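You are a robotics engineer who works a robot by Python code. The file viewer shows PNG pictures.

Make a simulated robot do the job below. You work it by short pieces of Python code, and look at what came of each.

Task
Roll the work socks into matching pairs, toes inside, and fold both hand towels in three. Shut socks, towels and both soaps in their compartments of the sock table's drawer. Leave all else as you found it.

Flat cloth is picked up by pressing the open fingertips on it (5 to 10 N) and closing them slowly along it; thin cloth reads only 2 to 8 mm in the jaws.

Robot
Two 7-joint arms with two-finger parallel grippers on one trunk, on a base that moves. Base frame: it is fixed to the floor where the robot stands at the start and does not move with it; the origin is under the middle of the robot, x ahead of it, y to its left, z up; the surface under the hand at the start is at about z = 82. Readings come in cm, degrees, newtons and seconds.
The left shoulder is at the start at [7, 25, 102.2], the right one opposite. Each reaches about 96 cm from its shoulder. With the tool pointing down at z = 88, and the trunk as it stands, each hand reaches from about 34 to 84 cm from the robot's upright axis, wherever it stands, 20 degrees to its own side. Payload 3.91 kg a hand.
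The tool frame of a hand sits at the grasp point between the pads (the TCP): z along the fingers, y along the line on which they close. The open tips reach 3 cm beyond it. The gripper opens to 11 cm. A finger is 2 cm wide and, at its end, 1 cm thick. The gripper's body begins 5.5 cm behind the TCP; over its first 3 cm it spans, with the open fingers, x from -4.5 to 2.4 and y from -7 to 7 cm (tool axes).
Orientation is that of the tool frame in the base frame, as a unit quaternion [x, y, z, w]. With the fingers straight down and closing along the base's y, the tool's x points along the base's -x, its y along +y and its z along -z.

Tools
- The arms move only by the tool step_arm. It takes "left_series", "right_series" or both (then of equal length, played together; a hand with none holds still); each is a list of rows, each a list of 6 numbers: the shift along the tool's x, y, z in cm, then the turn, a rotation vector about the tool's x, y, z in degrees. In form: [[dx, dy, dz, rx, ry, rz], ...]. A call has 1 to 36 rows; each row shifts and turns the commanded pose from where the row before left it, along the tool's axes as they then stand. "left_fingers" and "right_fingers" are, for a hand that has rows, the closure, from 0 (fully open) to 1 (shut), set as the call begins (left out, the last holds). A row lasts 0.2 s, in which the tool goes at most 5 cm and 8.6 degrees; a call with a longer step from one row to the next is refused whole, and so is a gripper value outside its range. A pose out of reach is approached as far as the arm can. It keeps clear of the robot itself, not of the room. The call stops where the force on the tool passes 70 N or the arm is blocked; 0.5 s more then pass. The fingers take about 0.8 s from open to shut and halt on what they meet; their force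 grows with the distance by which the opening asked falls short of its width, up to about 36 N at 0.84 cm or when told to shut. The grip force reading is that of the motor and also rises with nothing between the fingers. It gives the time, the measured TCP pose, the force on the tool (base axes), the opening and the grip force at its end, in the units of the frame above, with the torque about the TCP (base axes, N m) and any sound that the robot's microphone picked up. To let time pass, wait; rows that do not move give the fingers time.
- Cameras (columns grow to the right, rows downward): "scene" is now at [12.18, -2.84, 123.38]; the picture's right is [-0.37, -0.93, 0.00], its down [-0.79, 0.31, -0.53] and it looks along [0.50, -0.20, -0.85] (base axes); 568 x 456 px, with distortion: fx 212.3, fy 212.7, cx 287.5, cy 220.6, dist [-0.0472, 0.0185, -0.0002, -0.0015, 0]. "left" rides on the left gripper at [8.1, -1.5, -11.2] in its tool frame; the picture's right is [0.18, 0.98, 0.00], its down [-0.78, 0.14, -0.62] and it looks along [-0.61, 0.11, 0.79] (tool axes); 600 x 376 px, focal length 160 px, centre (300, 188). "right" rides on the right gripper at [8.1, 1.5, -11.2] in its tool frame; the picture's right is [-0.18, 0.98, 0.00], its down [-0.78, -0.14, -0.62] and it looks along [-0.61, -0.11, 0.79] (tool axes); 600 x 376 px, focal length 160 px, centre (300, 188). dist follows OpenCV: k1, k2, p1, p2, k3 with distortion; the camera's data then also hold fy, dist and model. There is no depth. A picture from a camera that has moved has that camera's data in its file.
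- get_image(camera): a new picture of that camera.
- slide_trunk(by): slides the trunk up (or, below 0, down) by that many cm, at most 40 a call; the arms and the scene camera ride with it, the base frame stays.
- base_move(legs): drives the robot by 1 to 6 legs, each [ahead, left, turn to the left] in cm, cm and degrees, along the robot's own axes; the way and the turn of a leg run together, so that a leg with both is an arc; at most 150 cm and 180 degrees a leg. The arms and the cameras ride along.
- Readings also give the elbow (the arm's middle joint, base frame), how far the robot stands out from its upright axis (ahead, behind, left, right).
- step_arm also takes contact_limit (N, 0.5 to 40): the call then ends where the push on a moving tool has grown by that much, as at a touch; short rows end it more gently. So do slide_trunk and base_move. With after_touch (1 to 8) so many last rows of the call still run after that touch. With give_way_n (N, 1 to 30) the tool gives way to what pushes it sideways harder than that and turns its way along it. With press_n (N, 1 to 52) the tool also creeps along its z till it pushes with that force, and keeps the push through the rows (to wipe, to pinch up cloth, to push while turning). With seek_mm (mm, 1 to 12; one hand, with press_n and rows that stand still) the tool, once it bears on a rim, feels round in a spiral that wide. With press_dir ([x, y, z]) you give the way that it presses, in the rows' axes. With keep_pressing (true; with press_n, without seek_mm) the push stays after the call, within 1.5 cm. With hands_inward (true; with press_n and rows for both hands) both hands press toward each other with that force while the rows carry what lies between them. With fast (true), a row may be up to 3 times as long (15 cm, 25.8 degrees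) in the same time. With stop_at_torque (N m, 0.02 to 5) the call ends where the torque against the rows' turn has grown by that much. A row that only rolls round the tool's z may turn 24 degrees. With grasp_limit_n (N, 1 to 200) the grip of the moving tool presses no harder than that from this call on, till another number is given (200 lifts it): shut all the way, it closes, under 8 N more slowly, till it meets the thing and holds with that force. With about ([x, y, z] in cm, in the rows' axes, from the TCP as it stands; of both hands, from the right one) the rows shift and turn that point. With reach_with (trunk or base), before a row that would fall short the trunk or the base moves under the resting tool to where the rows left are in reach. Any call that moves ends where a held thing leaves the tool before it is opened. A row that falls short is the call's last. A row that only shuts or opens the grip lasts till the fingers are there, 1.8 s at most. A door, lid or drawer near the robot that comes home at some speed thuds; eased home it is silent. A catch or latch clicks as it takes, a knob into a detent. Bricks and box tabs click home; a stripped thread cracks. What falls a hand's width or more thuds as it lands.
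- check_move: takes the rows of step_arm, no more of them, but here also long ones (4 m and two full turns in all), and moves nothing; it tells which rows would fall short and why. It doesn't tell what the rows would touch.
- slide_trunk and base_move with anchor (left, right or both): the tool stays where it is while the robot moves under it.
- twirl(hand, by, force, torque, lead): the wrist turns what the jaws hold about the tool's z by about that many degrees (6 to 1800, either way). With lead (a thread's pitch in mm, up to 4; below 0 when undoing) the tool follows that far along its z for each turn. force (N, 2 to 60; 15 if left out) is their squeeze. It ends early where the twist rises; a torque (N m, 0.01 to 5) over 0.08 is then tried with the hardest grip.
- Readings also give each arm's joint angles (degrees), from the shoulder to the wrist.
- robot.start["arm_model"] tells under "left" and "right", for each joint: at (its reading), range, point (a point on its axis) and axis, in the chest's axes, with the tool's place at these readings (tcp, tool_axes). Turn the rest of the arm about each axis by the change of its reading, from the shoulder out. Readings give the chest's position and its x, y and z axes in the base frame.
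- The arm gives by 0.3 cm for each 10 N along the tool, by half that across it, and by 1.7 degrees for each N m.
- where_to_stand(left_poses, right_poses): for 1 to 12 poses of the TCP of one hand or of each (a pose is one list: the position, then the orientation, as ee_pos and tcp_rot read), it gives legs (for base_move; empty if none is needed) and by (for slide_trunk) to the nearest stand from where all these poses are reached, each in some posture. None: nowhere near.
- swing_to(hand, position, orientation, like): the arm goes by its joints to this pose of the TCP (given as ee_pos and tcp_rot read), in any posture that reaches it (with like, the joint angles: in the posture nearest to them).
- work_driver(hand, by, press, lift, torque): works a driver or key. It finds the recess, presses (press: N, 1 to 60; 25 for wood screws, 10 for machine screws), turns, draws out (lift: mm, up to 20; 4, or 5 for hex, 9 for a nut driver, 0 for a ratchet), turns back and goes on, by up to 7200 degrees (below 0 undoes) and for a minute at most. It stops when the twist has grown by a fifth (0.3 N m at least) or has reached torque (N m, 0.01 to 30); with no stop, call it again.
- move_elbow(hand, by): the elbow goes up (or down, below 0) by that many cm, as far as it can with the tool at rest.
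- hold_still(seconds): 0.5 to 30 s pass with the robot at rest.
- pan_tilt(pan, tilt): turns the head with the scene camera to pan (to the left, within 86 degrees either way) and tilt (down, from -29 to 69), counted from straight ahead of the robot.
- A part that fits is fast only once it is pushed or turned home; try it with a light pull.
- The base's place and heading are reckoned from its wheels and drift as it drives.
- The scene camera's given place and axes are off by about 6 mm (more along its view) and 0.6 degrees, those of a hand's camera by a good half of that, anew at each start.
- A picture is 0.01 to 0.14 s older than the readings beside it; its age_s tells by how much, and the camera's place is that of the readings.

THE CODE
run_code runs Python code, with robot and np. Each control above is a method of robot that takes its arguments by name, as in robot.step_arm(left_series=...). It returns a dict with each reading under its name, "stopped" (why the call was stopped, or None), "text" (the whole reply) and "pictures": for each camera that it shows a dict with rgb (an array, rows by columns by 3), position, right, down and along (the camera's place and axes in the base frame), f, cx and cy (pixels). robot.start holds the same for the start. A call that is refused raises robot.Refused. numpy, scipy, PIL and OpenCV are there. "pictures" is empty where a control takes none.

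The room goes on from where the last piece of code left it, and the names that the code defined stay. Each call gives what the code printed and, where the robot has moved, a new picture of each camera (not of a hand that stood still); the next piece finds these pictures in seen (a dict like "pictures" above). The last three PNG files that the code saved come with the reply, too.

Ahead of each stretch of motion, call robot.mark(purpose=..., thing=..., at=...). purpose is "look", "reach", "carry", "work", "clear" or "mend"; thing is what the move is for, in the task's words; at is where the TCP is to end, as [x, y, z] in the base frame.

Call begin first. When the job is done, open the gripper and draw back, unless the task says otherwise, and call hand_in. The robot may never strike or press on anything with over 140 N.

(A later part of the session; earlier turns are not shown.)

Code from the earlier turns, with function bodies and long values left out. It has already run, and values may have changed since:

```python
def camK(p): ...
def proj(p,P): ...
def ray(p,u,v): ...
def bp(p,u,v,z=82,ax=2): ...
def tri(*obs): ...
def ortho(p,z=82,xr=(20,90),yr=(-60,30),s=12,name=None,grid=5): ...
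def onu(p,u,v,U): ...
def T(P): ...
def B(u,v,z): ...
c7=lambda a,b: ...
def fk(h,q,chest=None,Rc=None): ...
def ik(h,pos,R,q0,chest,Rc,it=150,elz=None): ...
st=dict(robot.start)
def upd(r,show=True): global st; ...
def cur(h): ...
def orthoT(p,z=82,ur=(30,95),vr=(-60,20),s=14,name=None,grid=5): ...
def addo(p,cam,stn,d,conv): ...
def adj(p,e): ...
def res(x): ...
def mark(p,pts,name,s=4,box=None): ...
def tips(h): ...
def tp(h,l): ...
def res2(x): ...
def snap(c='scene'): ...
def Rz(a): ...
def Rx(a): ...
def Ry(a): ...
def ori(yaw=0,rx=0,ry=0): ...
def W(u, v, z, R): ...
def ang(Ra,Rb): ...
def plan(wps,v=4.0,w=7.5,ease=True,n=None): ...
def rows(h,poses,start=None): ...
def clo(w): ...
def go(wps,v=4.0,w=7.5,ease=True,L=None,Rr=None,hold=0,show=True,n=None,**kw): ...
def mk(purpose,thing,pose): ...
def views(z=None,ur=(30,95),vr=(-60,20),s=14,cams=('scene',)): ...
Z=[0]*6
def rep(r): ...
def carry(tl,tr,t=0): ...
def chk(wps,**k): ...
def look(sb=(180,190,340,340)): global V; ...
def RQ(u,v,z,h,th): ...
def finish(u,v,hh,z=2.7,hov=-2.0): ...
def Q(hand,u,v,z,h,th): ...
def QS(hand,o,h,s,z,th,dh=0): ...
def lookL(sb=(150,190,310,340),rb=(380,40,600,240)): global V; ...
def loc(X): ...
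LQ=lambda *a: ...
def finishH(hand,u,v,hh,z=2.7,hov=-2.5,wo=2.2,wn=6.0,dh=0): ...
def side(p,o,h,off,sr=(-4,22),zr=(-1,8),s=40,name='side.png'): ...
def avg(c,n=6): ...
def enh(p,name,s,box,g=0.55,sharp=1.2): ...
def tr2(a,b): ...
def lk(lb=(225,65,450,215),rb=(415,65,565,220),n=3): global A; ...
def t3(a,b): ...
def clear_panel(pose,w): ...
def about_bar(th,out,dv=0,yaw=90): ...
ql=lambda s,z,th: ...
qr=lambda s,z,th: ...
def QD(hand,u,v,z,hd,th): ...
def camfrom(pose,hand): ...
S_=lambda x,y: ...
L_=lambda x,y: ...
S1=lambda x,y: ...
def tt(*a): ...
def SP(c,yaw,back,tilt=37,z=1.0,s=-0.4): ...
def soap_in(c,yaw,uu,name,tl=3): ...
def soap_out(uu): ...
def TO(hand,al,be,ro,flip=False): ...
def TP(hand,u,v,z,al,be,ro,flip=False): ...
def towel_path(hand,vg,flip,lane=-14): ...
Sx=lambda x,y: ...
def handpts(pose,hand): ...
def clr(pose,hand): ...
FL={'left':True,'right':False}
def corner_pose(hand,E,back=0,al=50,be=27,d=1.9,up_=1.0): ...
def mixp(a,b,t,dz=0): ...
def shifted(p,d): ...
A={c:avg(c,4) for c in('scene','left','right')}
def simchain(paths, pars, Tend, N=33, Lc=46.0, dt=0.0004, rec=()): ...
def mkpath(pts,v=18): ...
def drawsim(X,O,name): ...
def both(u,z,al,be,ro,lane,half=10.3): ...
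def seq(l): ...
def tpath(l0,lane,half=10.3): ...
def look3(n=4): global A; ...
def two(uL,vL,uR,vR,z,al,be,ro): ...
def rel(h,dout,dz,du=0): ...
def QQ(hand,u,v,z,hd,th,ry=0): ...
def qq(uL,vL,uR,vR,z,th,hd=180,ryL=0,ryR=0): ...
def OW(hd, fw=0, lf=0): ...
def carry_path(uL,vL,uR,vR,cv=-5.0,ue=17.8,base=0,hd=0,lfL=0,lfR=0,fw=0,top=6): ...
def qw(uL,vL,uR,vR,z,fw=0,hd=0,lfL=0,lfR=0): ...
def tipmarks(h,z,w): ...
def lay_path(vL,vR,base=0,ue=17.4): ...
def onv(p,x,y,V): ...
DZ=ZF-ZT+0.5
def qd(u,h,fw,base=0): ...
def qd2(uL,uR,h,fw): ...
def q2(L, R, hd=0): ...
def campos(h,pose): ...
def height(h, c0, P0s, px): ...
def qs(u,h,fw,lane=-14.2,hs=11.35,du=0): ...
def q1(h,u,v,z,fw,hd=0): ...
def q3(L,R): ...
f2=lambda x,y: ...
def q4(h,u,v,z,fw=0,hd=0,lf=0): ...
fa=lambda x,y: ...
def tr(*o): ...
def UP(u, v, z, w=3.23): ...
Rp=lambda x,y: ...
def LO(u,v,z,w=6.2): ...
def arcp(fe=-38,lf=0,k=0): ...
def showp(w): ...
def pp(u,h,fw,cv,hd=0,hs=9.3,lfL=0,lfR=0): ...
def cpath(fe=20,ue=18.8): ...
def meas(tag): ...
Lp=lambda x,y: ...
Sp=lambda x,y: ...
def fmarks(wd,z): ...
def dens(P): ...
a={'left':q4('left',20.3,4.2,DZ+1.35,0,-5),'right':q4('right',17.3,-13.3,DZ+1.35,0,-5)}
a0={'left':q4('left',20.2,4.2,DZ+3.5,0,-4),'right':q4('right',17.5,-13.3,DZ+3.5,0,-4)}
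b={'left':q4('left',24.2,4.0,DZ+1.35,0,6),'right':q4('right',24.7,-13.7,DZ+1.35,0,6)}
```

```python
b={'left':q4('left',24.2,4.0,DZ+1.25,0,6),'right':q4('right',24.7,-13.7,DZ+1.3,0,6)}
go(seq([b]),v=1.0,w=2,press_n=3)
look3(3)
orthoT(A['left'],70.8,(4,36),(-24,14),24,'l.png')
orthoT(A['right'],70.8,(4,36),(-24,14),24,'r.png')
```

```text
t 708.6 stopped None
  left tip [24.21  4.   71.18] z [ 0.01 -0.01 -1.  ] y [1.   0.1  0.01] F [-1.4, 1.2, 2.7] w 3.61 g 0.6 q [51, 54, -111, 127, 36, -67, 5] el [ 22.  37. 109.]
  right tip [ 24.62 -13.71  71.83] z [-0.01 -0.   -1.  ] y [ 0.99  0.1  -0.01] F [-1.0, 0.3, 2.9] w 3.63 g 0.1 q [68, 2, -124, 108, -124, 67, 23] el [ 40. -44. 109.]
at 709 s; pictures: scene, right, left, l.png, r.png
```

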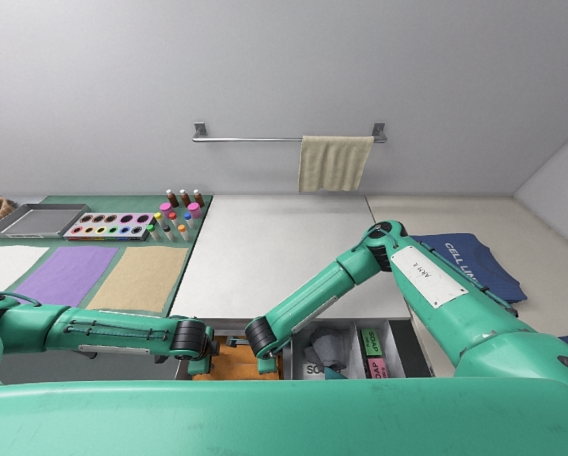

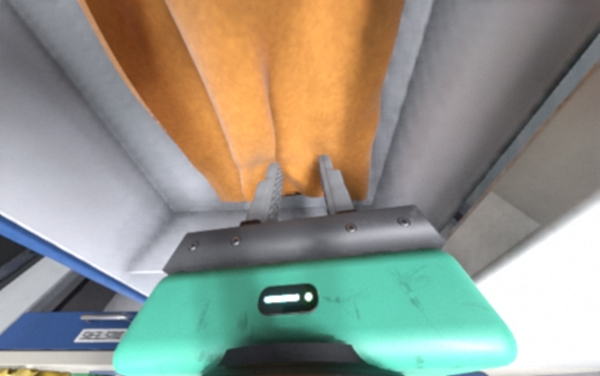

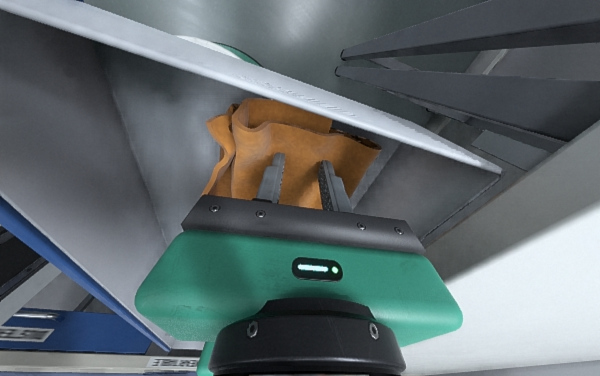

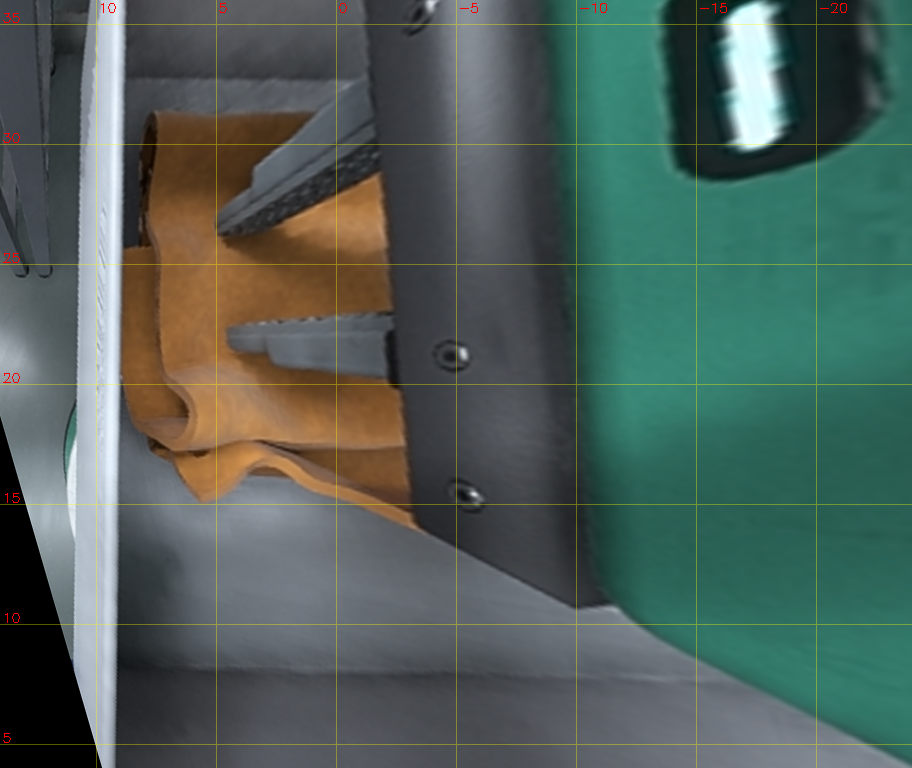

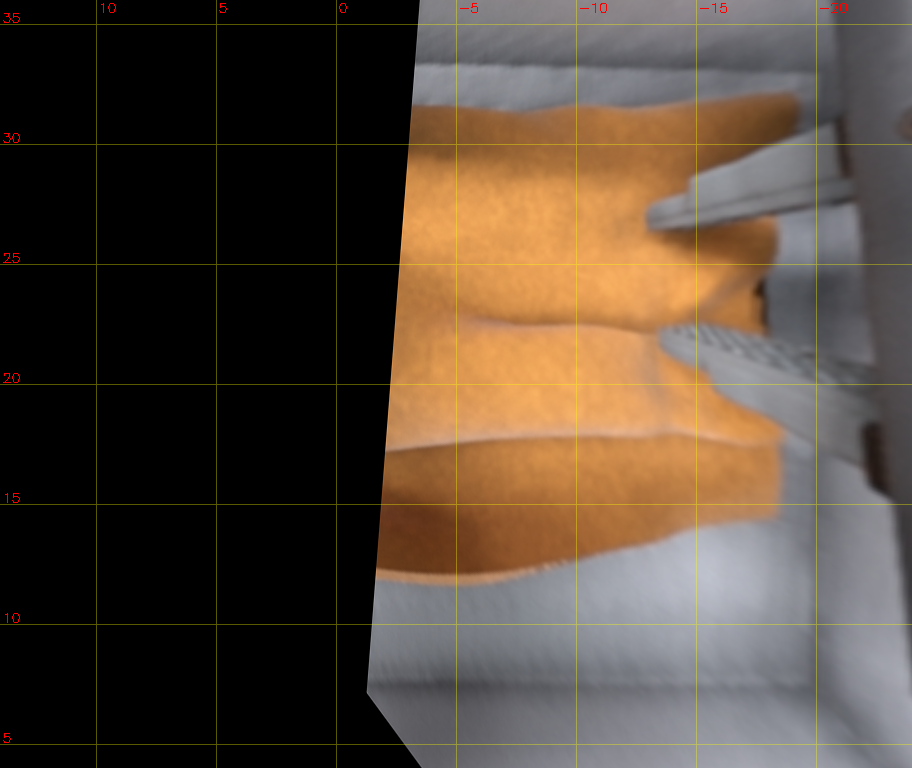

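```python
enh(A['left'],'l.png',7,(180,80,330,210),g=0.55)
enh(A['right'],'r.png',4,(50,0,330,230),g=0.7)
for h in ('left','right'): print(h,T(A[h]['position']).round(1))
print(FL)
print(robot.start['arm_model']['left'])
print({k:st[k] for k in st if 'chest' in k or 'base' in k})
```

```text
left [21.8 11.8 85.4]
right [25.3 -5.8 85.3]
{'left': True, 'right': False}
{'at': [91.01, 20.18, -83.77, 106.13, 92.35, -95.84, 85.9], 'range': [[-66.0, 170.0], [-23.0, 147.0], [-147.0, 147.0], [2.0, 144.0], [-164.0, 164.0], [-115.0, 115.0], [-172.0, 172.0]], 'point': [[6.65, 17.58, 0.03], [6.65, 25.14, 0.02], [17.91, 29.28, 0.25], [44.87, 37.07, 1.03], [47.65, 25.47, 2.4], [49.32, 0.51, 5.09], [49.38, 0.49, -0.41]], 'axis': [[0.0, -1.0, 0.0014], [-0.021, 0.0014, 0.9998], [-0.9384, -0.345, -0.0193], [0.0583, -0.1033, -0.9929], [-0.0665, 0.992, -0.1071], [-0.9976, -0.068, -0.0102], [-0.0105, 0.0046, 0.9999]], 'slides': [False, False, False, False, False, False, False], 'tcp': [49.52, 0.43, -13.91], 'tool_axes': [[-0.9999, 0.0035, -0.0105], [0.0036, 1.0, -0.0046], [0.0105, -0.0046, -0.9999]]}
{'chest position': [-1.93, -19.07, 125.23], 'chest axes': [[0.9962, 0.0866, -0.0027], [-0.0866, 0.9962, -0.0012], [0.0026, 0.0015, 1.0]]}
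at 709 s; pictures: l.png, r.png
```

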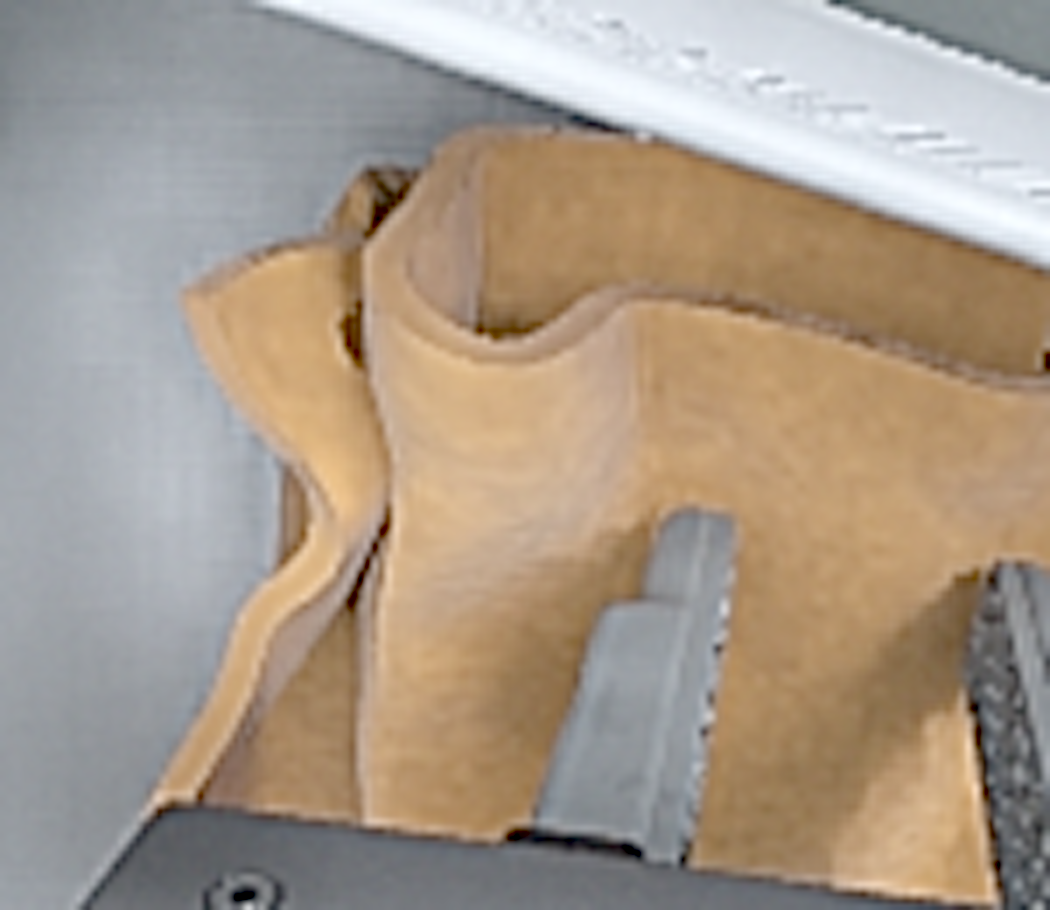

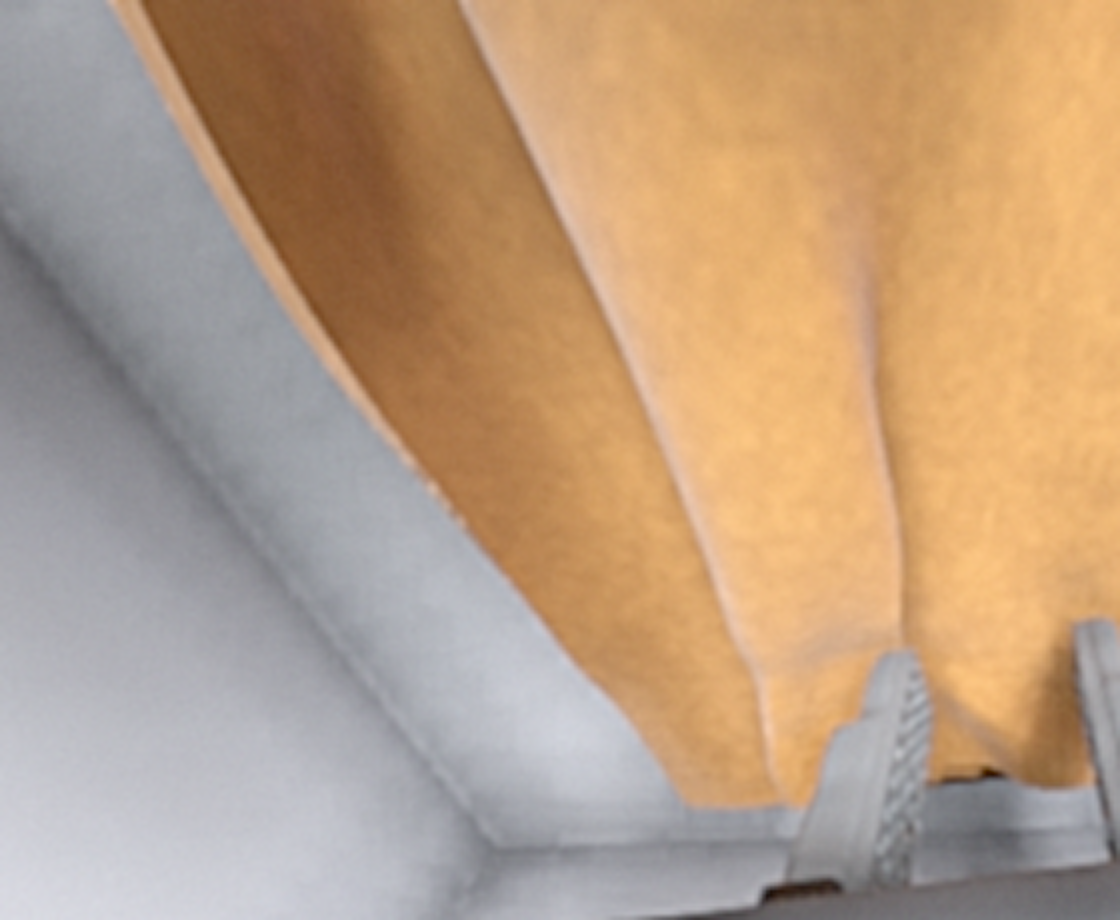

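```python
Lp=[(185,295),(240,405),(320,510),(260,610),(220,720),(165,800)]
Rp=[(120,0),(185,130),(250,250),(410,470),(520,590),(610,700),(685,805)]
for nm,pts,s,o in(('left',Lp,7,(180,80)),('right',Rp,4,(50,0))):
    for x,y in pts:
        print(nm,[T(bp(A[nm],o[0]+x/s-.5,o[1]+y/s-.5,z)).round(1).tolist() for z in (70.2,71.5,72.5,73.5,74.5)])
# front crease
for x,y in [(365,260),(390,450),(365,650),(365,815)]:
    print('Lc',[T(bp(A['left'],180+x/7-.5,80+y/7-.5,z)).round(1).tolist() for z in (70.8,71.5,72.5)])
for x,y in [(460,0),(600,300),(700,520),(760,680),(780,800)]:
    print('Rc',[T(bp(A['right'],50+x/4-.5,y/4-.5,z)).round(1).tolist() for z in (70.8,71.5,72.5)])
```

```text
left [[14.8, 5.4, 70.2], [15.4, 5.9, 71.5], [15.9, 6.4, 72.5], [16.3, 6.8, 73.5], [16.8, 7.2, 74.5]]
left [[15.5, 4.1, 70.2], [16.0, 4.7, 71.5], [16.4, 5.2, 72.5], [16.8, 5.7, 73.5], [17.2, 6.3, 74.5]]
left [[16.5, 2.7, 70.2], [17.0, 3.5, 71.5], [17.3, 4.1, 72.5], [17.7, 4.7, 73.5], [18.0, 5.3, 74.5]]
left [[15.6, 0.7, 70.2], [16.1, 1.7, 71.5], [16.5, 2.4, 72.5], [16.9, 3.1, 73.5], [17.4, 3.9, 74.5]]
left [[14.9, -1.7, 70.2], [15.5, -0.6, 71.5], [15.9, 0.3, 72.5], [16.4, 1.2, 73.5], [16.8, 2.1, 74.5]]
left [[13.9, -3.8, 70.2], [14.5, -2.5, 71.5], [15.1, -1.5, 72.5], [15.6, -0.4, 73.5], [16.1, 0.6, 74.5]]
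right [[11.5, -1.5, 70.2], [12.7, -1.8, 71.5], [13.6, -2.1, 72.5], [14.5, -2.4, 73.5], [15.4, -2.7, 74.5]]
right [[11.3, -2.9, 70.2], [12.5, -3.2, 71.5], [13.4, -3.4, 72.5], [14.3, -3.5, 73.5], [15.3, -3.7, 74.5]]
right [[11.1, -4.5, 70.2], [12.3, -4.6, 71.5], [13.3, -4.7, 72.5], [14.2, -4.8, 73.5], [15.1, -4.9, 74.5]]
right [[11.6, -8.5, 70.2], [12.8, -8.2, 71.5], [13.7, -8.1, 72.5], [14.6, -7.9, 73.5], [15.5, -7.7, 74.5]]
right [[12.6, -11.4, 70.2], [13.7, -10.9, 71.5], [14.5, -10.5, 72.5], [15.3, -10.2, 73.5], [16.2, -9.8, 74.5]]
right [[13.4, -14.7, 70.2], [14.4, -14.0, 71.5], [15.2, -13.4, 72.5], [16.0, -12.8, 73.5], [16.8, -12.2, 74.5]]
right [[14.0, -18.8, 70.2], [14.9, -17.7, 71.5], [15.7, -16.8, 72.5], [16.4, -15.9, 73.5], [17.2, -15.1, 74.5]]
Lc [[17.3, 6.7, 70.8], [17.5, 6.9, 71.5], [17.8, 7.3, 72.5]]
Lc [[17.6, 4.3, 70.8], [17.8, 4.6, 71.5], [18.1, 5.1, 72.5]]
Lc [[17.4, 0.8, 70.8], [17.6, 1.4, 71.5], [17.9, 2.1, 72.5]]
Lc [[17.5, -2.6, 70.8], [17.7, -1.9, 71.5], [18.0, -1.0, 72.5]]
Rc [[17.2, -2.0, 70.8], [17.6, -2.2, 71.5], [18.2, -2.5, 72.5]]
Rc [[17.6, -5.8, 70.8], [18.0, -5.8, 71.5], [18.5, -5.8, 72.5]]
Rc [[18.0, -9.8, 70.8], [18.4, -9.6, 71.5], [18.9, -9.4, 72.5]]
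Rc [[18.1, -14.0, 70.8], [18.5, -13.6, 71.5], [19.0, -13.1, 72.5]]
Rc [[17.4, -18.3, 70.8], [17.8, -17.7, 71.5], [18.3, -16.8, 72.5]]
at 709 s; pictures: none, as the robot has not moved
```

```python
a0={'left':q4('left',23.3,3.8,DZ+4.2,0,4),'right':q4('right',23.8,-13.7,DZ+4.2,0,4)}
a1={'left':q4('left',19.5,3.0,DZ+6.2,-3,-4),'right':q4('right',19.3,-13.5,DZ+6.2,-4,2)}
a2={'left':q4('left',16.2,2.3,DZ+6.0,-5,-10),'right':q4('right',14.8,-13.4,DZ+5.5,-8,2)}
c=chk(seq([a0,a1,a2]))
if 'every row' in c['text']:
    mk('mend','orange hand towel',a2['right'])
    go(seq([a0,a1,a2]),v=3)
    look3(3)
    enh(A['left'],'l.png',5,(200,40,400,220),g=0.6)
    enh(A['right'],'r.png',4,(180,0,420,220),g=0.7)
```

```text
4 rows: every row is in reach
t 710.3 stopped None
  left tip [16.21  2.27 75.95] z [-0.09 -0.   -1.  ] y [ 0.98 -0.17 -0.08] F [-0.3, 0.4, 0.2] w 3.59 g 0.1 q [51, 54, -115, 138, 35, -75, -3] el [ 22.  37. 109.]
  right tip [ 14.8  -13.37  75.93] z [-0.13 -0.   -0.99] y [ 0.99  0.03 -0.13] F [-0.2, 0.1, 0.6] w 3.63 g 0.0 q [65, 0, -122, 117, -122, 73, 36] el [ 39. -42. 107.]
at 710 s; pictures: scene, right, left, l.png, r.png
```

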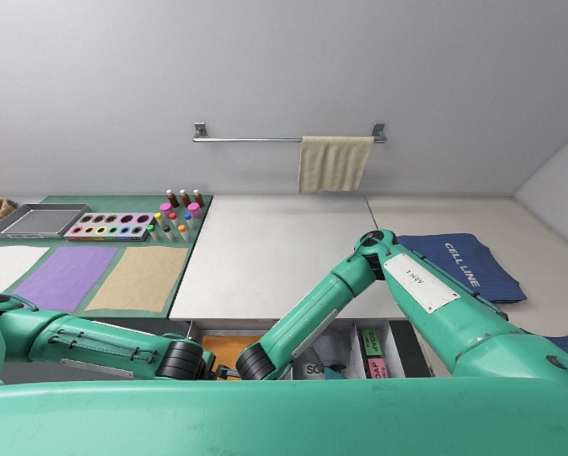

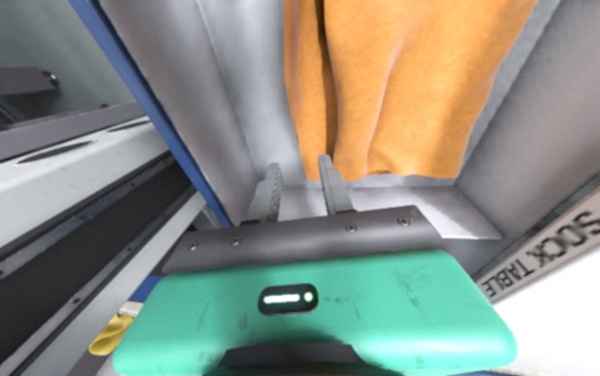

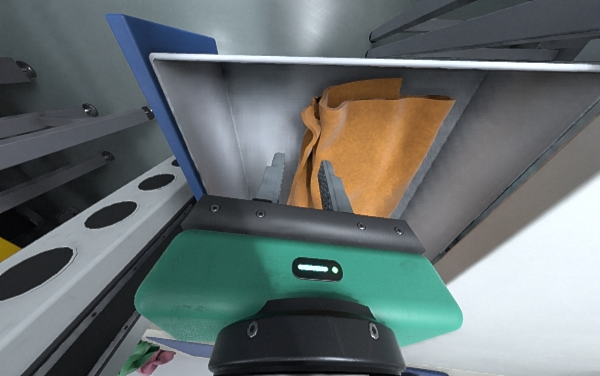

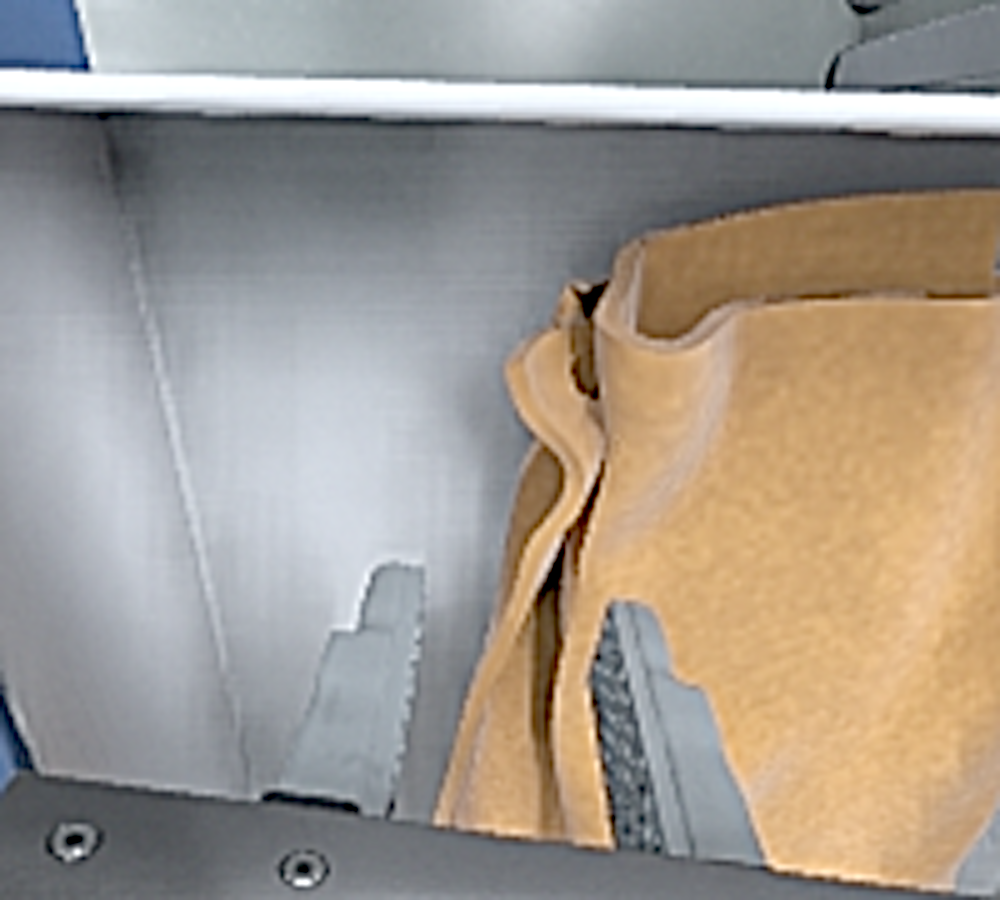

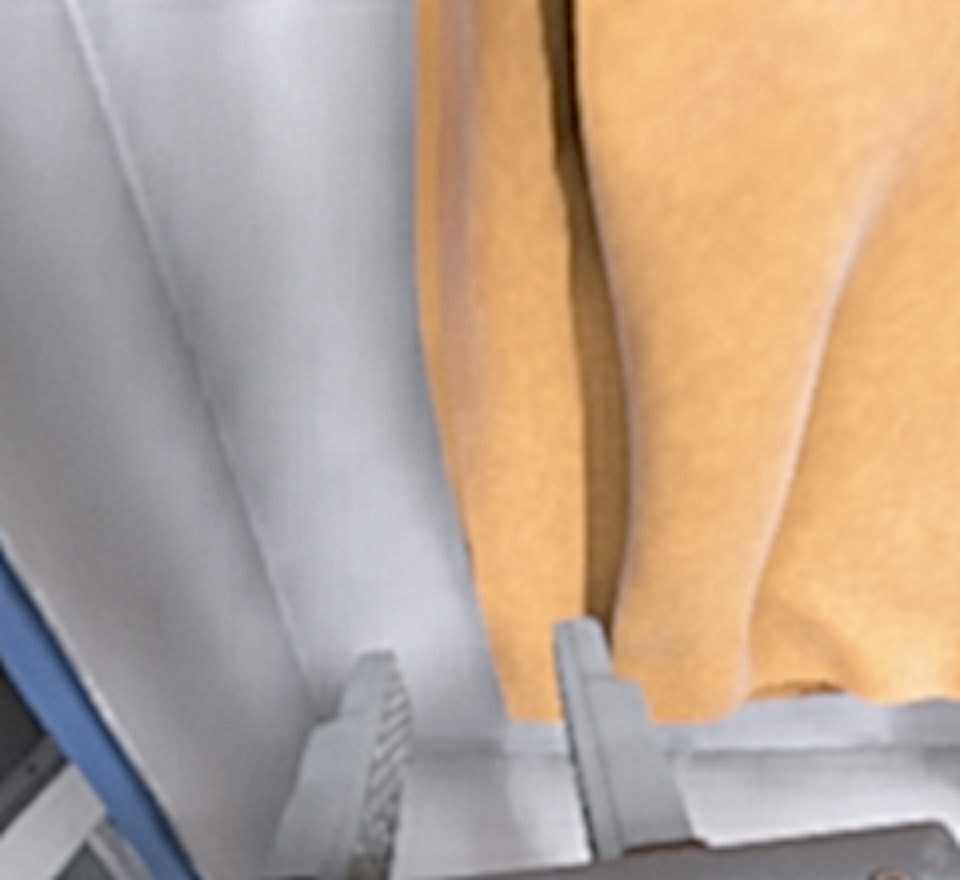

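```python
Lp=[(510,370),(530,420),(570,480),(540,560),(490,670),(440,820)]
Rp=[(420,0),(420,250),(440,420),(475,580),(505,720)]
for nm,pts,s,o in(('left',Lp,5,(200,40)),('right',Rp,4,(180,0))):
    for x,y in pts:
        print(nm,[T(bp(A[nm],o[0]+x/s-.5,o[1]+y/s-.5,z)).round(1).tolist() for z in (70.2,71.5,72.5,73.5,74.5)])
for x,y in [(600,330),(603,450),(575,560),(555,700),(565,830)]:
    print('Lc',[T(bp(A['left'],200+x/5-.5,40+y/5-.5,z)).round(1).tolist() for z in (70.8,71.5,72.5,73.5)])
for x,y in [(575,0),(595,200),(635,400),(625,560)]:
    print('Rc',[T(bp(A['right'],180+x/4-.5,y/4-.5,z)).round(1).tolist() for z in (70.8,71.5,72.5,73.5)])
```

```text
left [[15.8, 5.8, 70.2], [15.9, 6.1, 71.5], [16.0, 6.3, 72.5], [16.1, 6.5, 73.5], [16.1, 6.8, 74.5]]
left [[16.3, 4.7, 70.2], [16.4, 5.0, 71.5], [16.4, 5.3, 72.5], [16.5, 5.6, 73.5], [16.5, 5.9, 74.5]]
left [[17.4, 3.3, 70.2], [17.4, 3.7, 71.5], [17.4, 4.1, 72.5], [17.4, 4.4, 73.5], [17.4, 4.8, 74.5]]
left [[16.7, 1.1, 70.2], [16.7, 1.7, 71.5], [16.8, 2.1, 72.5], [16.8, 2.6, 73.5], [16.8, 3.1, 74.5]]
left [[15.4, -2.5, 70.2], [15.5, -1.7, 71.5], [15.6, -1.0, 72.5], [15.7, -0.4, 73.5], [15.8, 0.2, 74.5]]
left [[13.6, -8.8, 70.2], [13.9, -7.6, 71.5], [14.0, -6.6, 72.5], [14.2, -5.7, 73.5], [14.4, -4.7, 74.5]]
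right [[14.5, -1.2, 70.2], [14.7, -1.5, 71.5], [14.9, -1.7, 72.5], [15.1, -2.0, 73.5], [15.3, -2.2, 74.5]]
right [[13.7, -5.0, 70.2], [14.0, -5.1, 71.5], [14.2, -5.1, 72.5], [14.4, -5.1, 73.5], [14.6, -5.1, 74.5]]
right [[13.5, -8.7, 70.2], [13.8, -8.5, 71.5], [14.0, -8.3, 72.5], [14.2, -8.1, 73.5], [14.5, -8.0, 74.5]]
right [[13.8, -13.3, 70.2], [14.0, -12.8, 71.5], [14.2, -12.4, 72.5], [14.5, -12.0, 73.5], [14.7, -11.5, 74.5]]
right [[14.0, -18.8, 70.2], [14.3, -17.8, 71.5], [14.5, -17.1, 72.5], [14.7, -16.4, 73.5], [14.9, -15.7, 74.5]]
Lc [[17.8, 6.8, 70.8], [17.8, 6.9, 71.5], [17.8, 7.1, 72.5], [17.7, 7.3, 73.5]]
Lc [[18.1, 4.2, 70.8], [18.1, 4.4, 71.5], [18.0, 4.8, 72.5], [18.0, 5.1, 73.5]]
Lc [[17.6, 1.4, 70.8], [17.6, 1.7, 71.5], [17.6, 2.2, 72.5], [17.6, 2.6, 73.5]]
Lc [[17.3, -3.1, 70.8], [17.3, -2.6, 71.5], [17.3, -1.9, 72.5], [17.3, -1.2, 73.5]]
Lc [[17.9, -8.3, 70.8], [17.9, -7.7, 71.5], [17.9, -6.7, 72.5], [17.9, -5.7, 73.5]]
Rc [[17.6, -1.9, 70.8], [17.6, -2.0, 71.5], [17.6, -2.2, 72.5], [17.6, -2.4, 73.5]]
Rc [[17.8, -4.8, 70.8], [17.8, -4.8, 71.5], [17.8, -4.9, 72.5], [17.8, -4.9, 73.5]]
Rc [[18.7, -8.7, 70.8], [18.6, -8.6, 71.5], [18.6, -8.4, 72.5], [18.5, -8.3, 73.5]]
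Rc [[18.4, -12.9, 70.8], [18.3, -12.6, 71.5], [18.3, -12.2, 72.5], [18.3, -11.8, 73.5]]
at 710 s; pictures: none, as the robot has not moved
```

```python
a={'left':q4('left',16.0,1.4,DZ+2.9,-3,-14,-5),'right':q4('right',15.0,-12.0,DZ+2.4,-4,2,8)}
b={'left':q4('left',15.5,1.3,DZ+2.6,-3,-12,-5),'right':q4('right',15.0,-12.0,DZ+0.75,-4,2,8)}
c=chk(seq([a,b]))
if 'every row' in c['text']:
    go(seq([a]),v=2,L=3.4,Rr=3.4,show=False)
    go(seq([b]),v=0.7,L=1.6,Rr=3.4,contact_limit=4)
    look3(3)
    enh(A['left'],'l.png',6,(230,70,380,220),g=0.6)
    enh(A['right'],'r.png',6,(220,60,380,220),g=0.7)
```

```text
2 rows: every row is in reach
t 712.1 stopped None
  left tip [15.61  1.28 72.68] z [-0.05 -0.08 -0.99] y [ 0.98 -0.21 -0.04] F [-0.3, 0.5, 0.0] w 1.69 g 0.0 q [48, 54, -118, 135, 28, -67, -4] el [ 21.  37. 108.]
  right tip [ 14.95 -11.94  71.28] z [-0.07  0.14 -0.99] y [ 1.    0.03 -0.07] F [-0.3, 0.1, 0.4] w 3.33 g 0.0 q [60, 2, -125, 114, -136, 66, 37] el [ 37. -44. 104.]
at 712 s; pictures: scene, right, left, l.png, r.png
```

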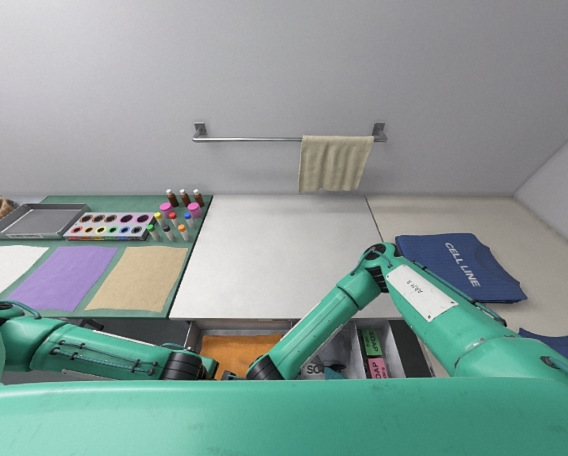

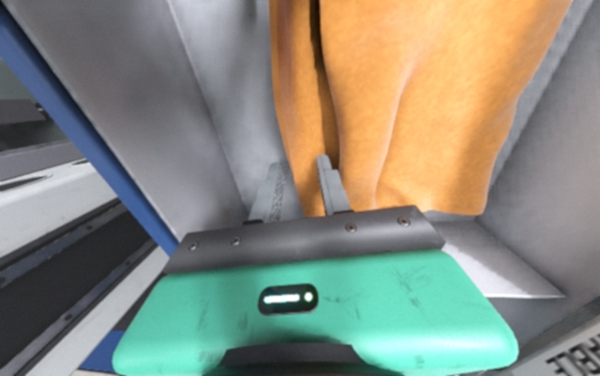

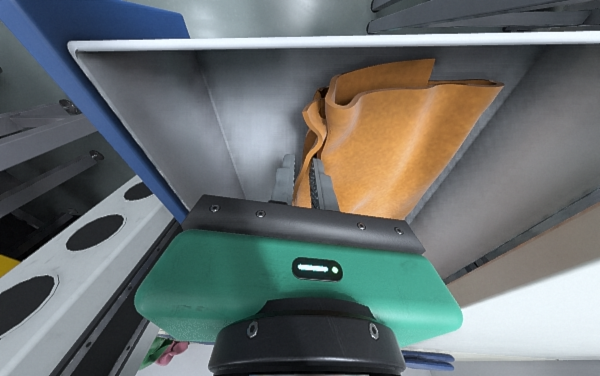

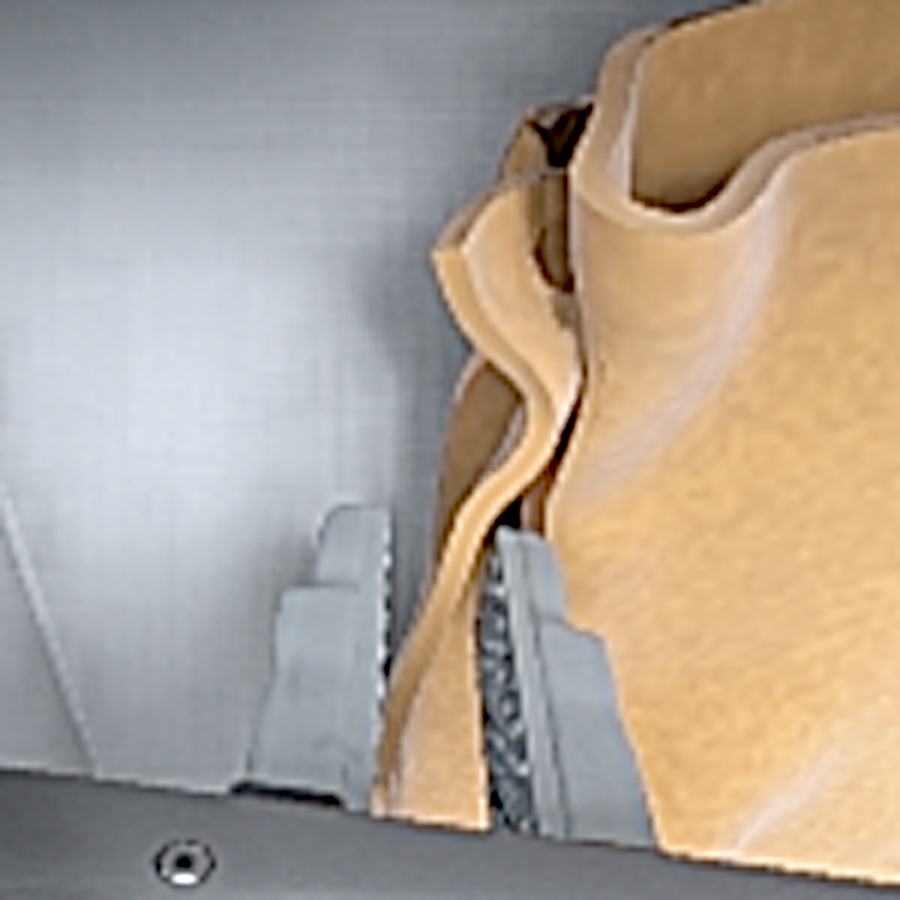

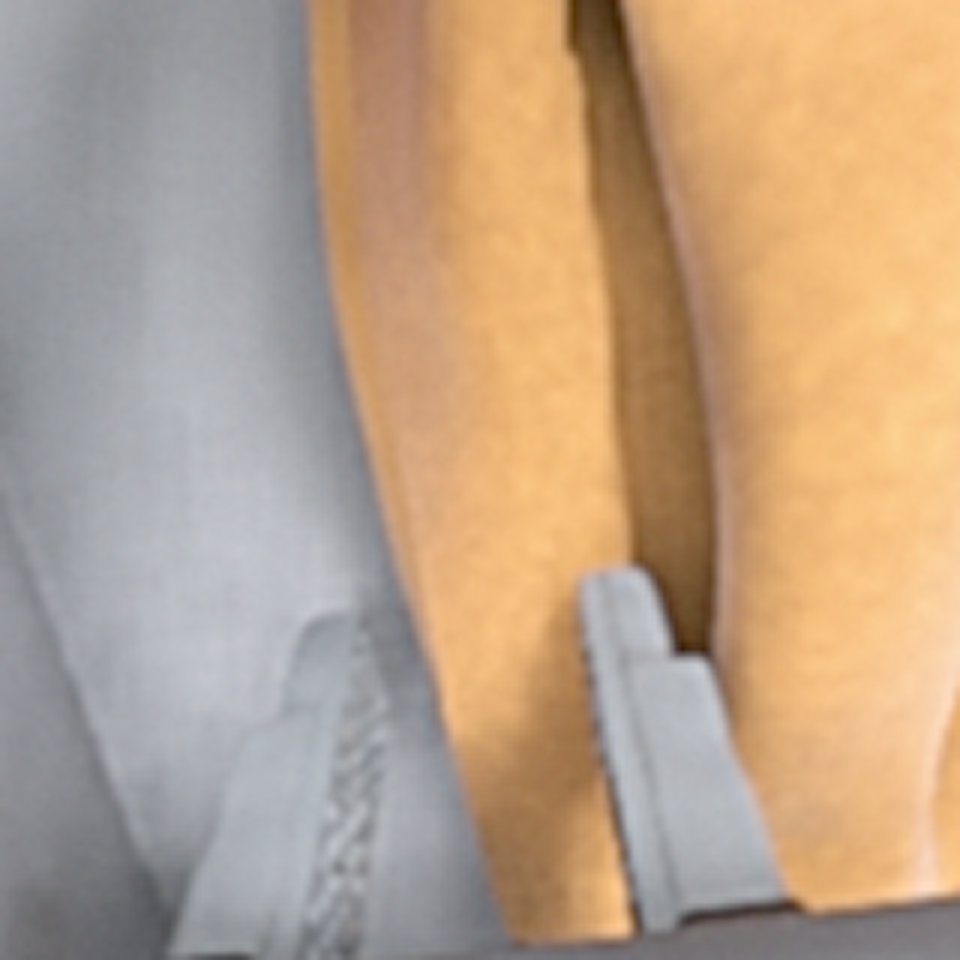

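```python
b={'left':q4('left',15.5,1.3,DZ+1.2,-3,-12,-5),'right':q4('right',15.2,-12.0,DZ+0.5,-4,2,8)}
go(seq([b]),v=0.7,contact_limit=4)
r=upd(robot.step_arm(left_series=[Z]*7,right_series=[Z]*7,left_fingers=1,right_fingers=1,grasp_limit_n=12))
look3(3)
enh(A['left'],'l.png',6,(230,70,380,220),g=0.6)
enh(A['right'],'r.png',6,(220,60,380,220),g=0.7)
```

```text
t 713.2 stopped None
  left tip [15.5   1.24 71.3 ] z [-0.05 -0.09 -0.99] y [ 0.98 -0.21 -0.03] F [0.0, 0.0, 1.9] w 1.69 g 0.5 q [47, 54, -118, 133, 27, -65, -4] el [ 21.  37. 107.]
  right tip [ 15.2  -12.    71.05] z [-0.07  0.14 -0.99] y [ 1.    0.03 -0.07] F [-0.3, 0.5, 1.2] w 3.33 g 0.0 q [60, 2, -125, 114, -136, 66, 37] el [ 37. -44. 104.]
t 716.3 stopped None
  left tip [15.45  1.25 71.31] z [-0.05 -0.09 -0.99] y [ 0.98 -0.21 -0.03] F [0.2, 0.6, 1.5] w 0.36 g 11.2 q [47, 54, -118, 133, 27, -65, -4] el [ 21.  37. 107.]
  right tip [ 15.22 -11.98  71.09] z [-0.07  0.14 -0.99] y [ 1.    0.03 -0.06] F [-0.4, 0.2, 0.6] w 0.29 g 12.4 q [60, 2, -125, 114, -136, 66, 37] el [ 37. -44. 104.]
at 716 s; pictures: scene, right, left, l.png, r.png
```

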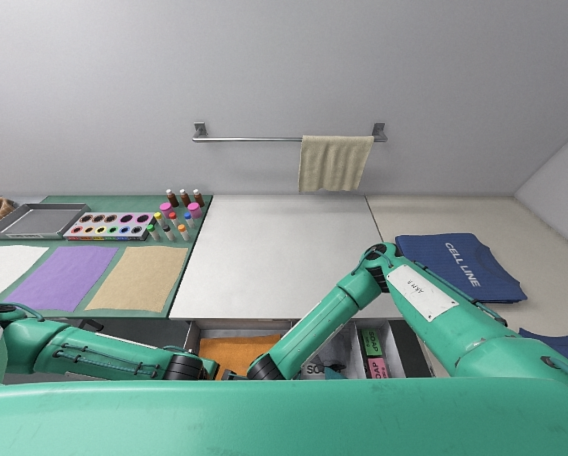

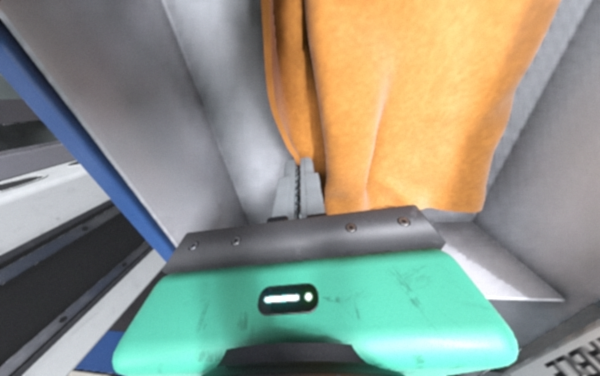

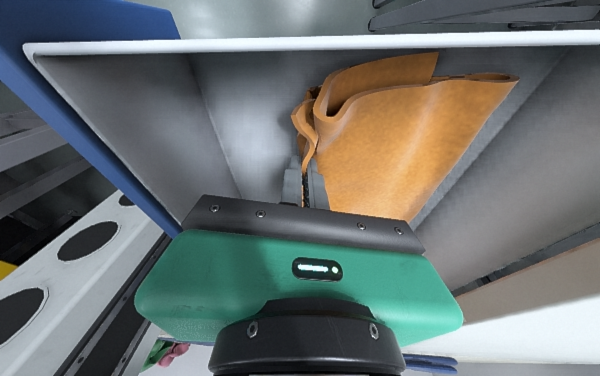

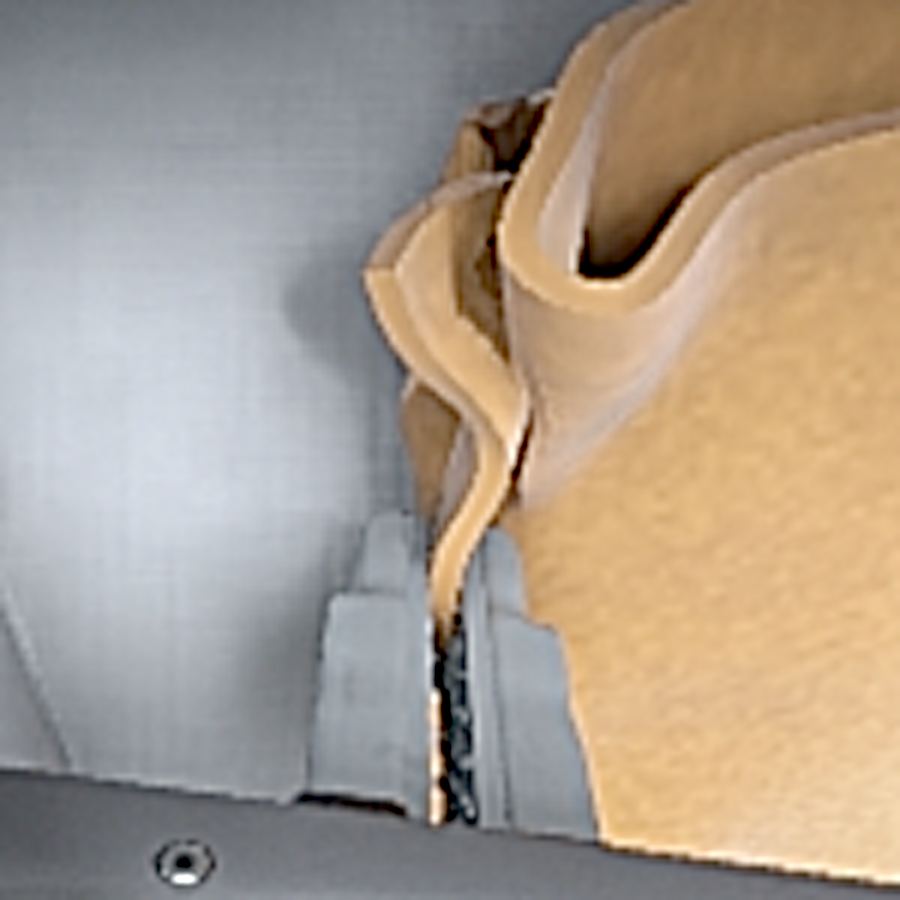

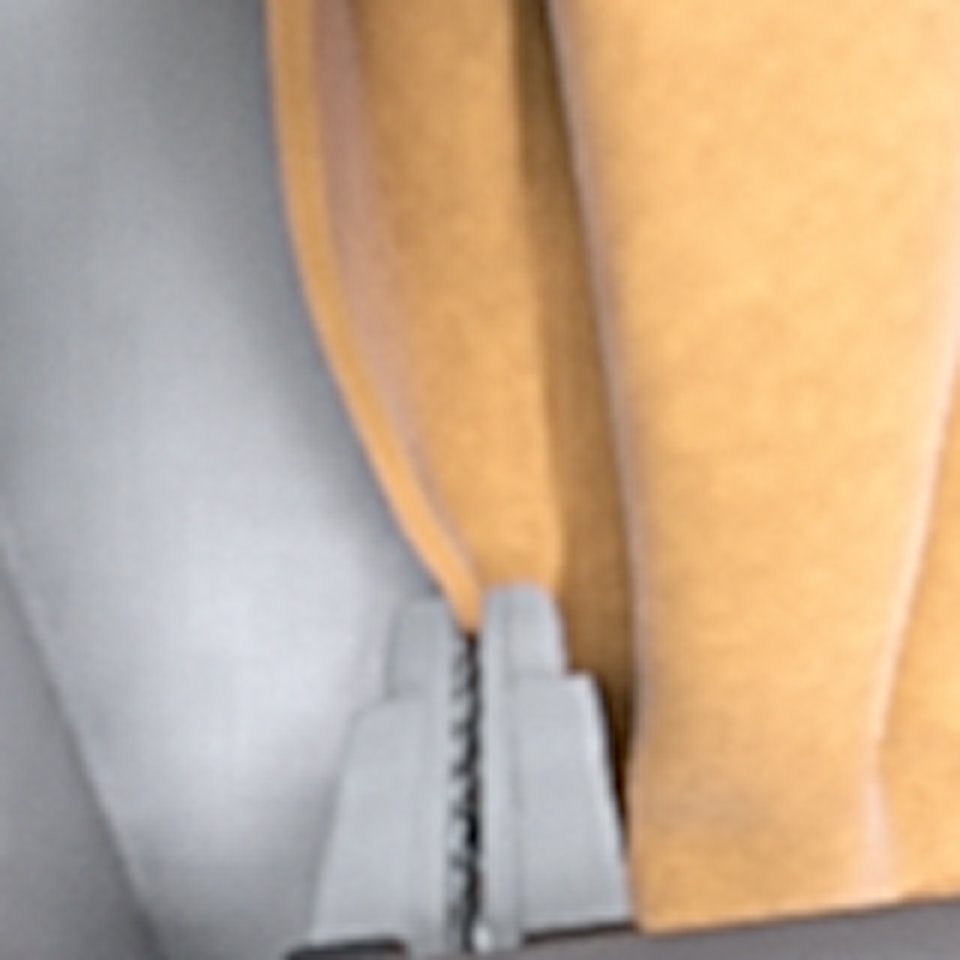

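```python
def oe(u,h,fw,c=-5.35,hdL=0):
    return {'left':q4('left',u,c+6.7,h-0.5,fw,hdL,-5),'right':q4('right',u,c-6.7,h+0.3,fw,0,8)}
p1=[oe(16.5,-6.5,-10,hdL=-8),oe(20.5,0,-20,hdL=-3),oe(26,11,-25),oe(28.5,24,-25),oe(29.5,35,-22)]
c=chk(seq(p1))
p2=[oe(42,36,0),oe(56,23,12),oe(68,11,25),oe(77,3,38)]
c=chk(seq(p1+p2))
```

```text
14 rows: every row is in reach
31 rows: every row is in reach
at 716 s; pictures: scene
```

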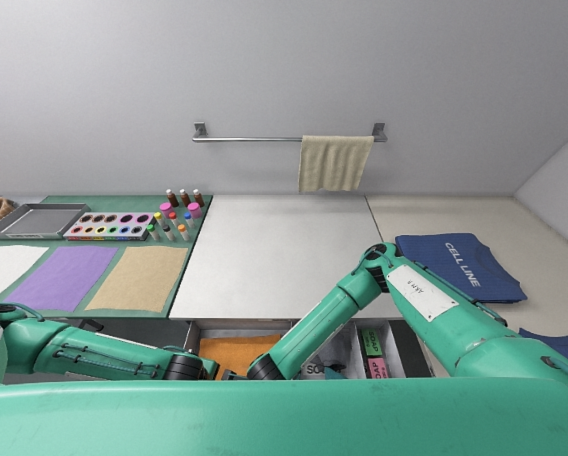

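```python
mk('mend','orange hand towel',p1[-1]['right'])
go(seq(p1),v=2.5)
look3(3)
enh(A['scene'],'s.png',3,(100,130,480,456),g=0.7)
```

```text
t 721.3 stopped None
  left tip [ 29.5    1.14 116.48] z [-0.38 -0.09 -0.92] y [ 0.93  0.   -0.38] F [-0.4, 0.6, 0.2] w 0.34 g 11.7 q [101, 56, -81, 130, 129, -99, -9] el [ 27.  38. 130.]
  right tip [ 29.57 -11.87 117.8 ] z [-0.37  0.14 -0.92] y [ 0.93 -0.   -0.38] F [-0.2, 0.2, 0.2] w 0.29 g 12.2 q [100, 13, -79, 111, -56, 86, 12] el [ 42. -51. 132.]
at 722 s; pictures: scene, right, left, s.png
```

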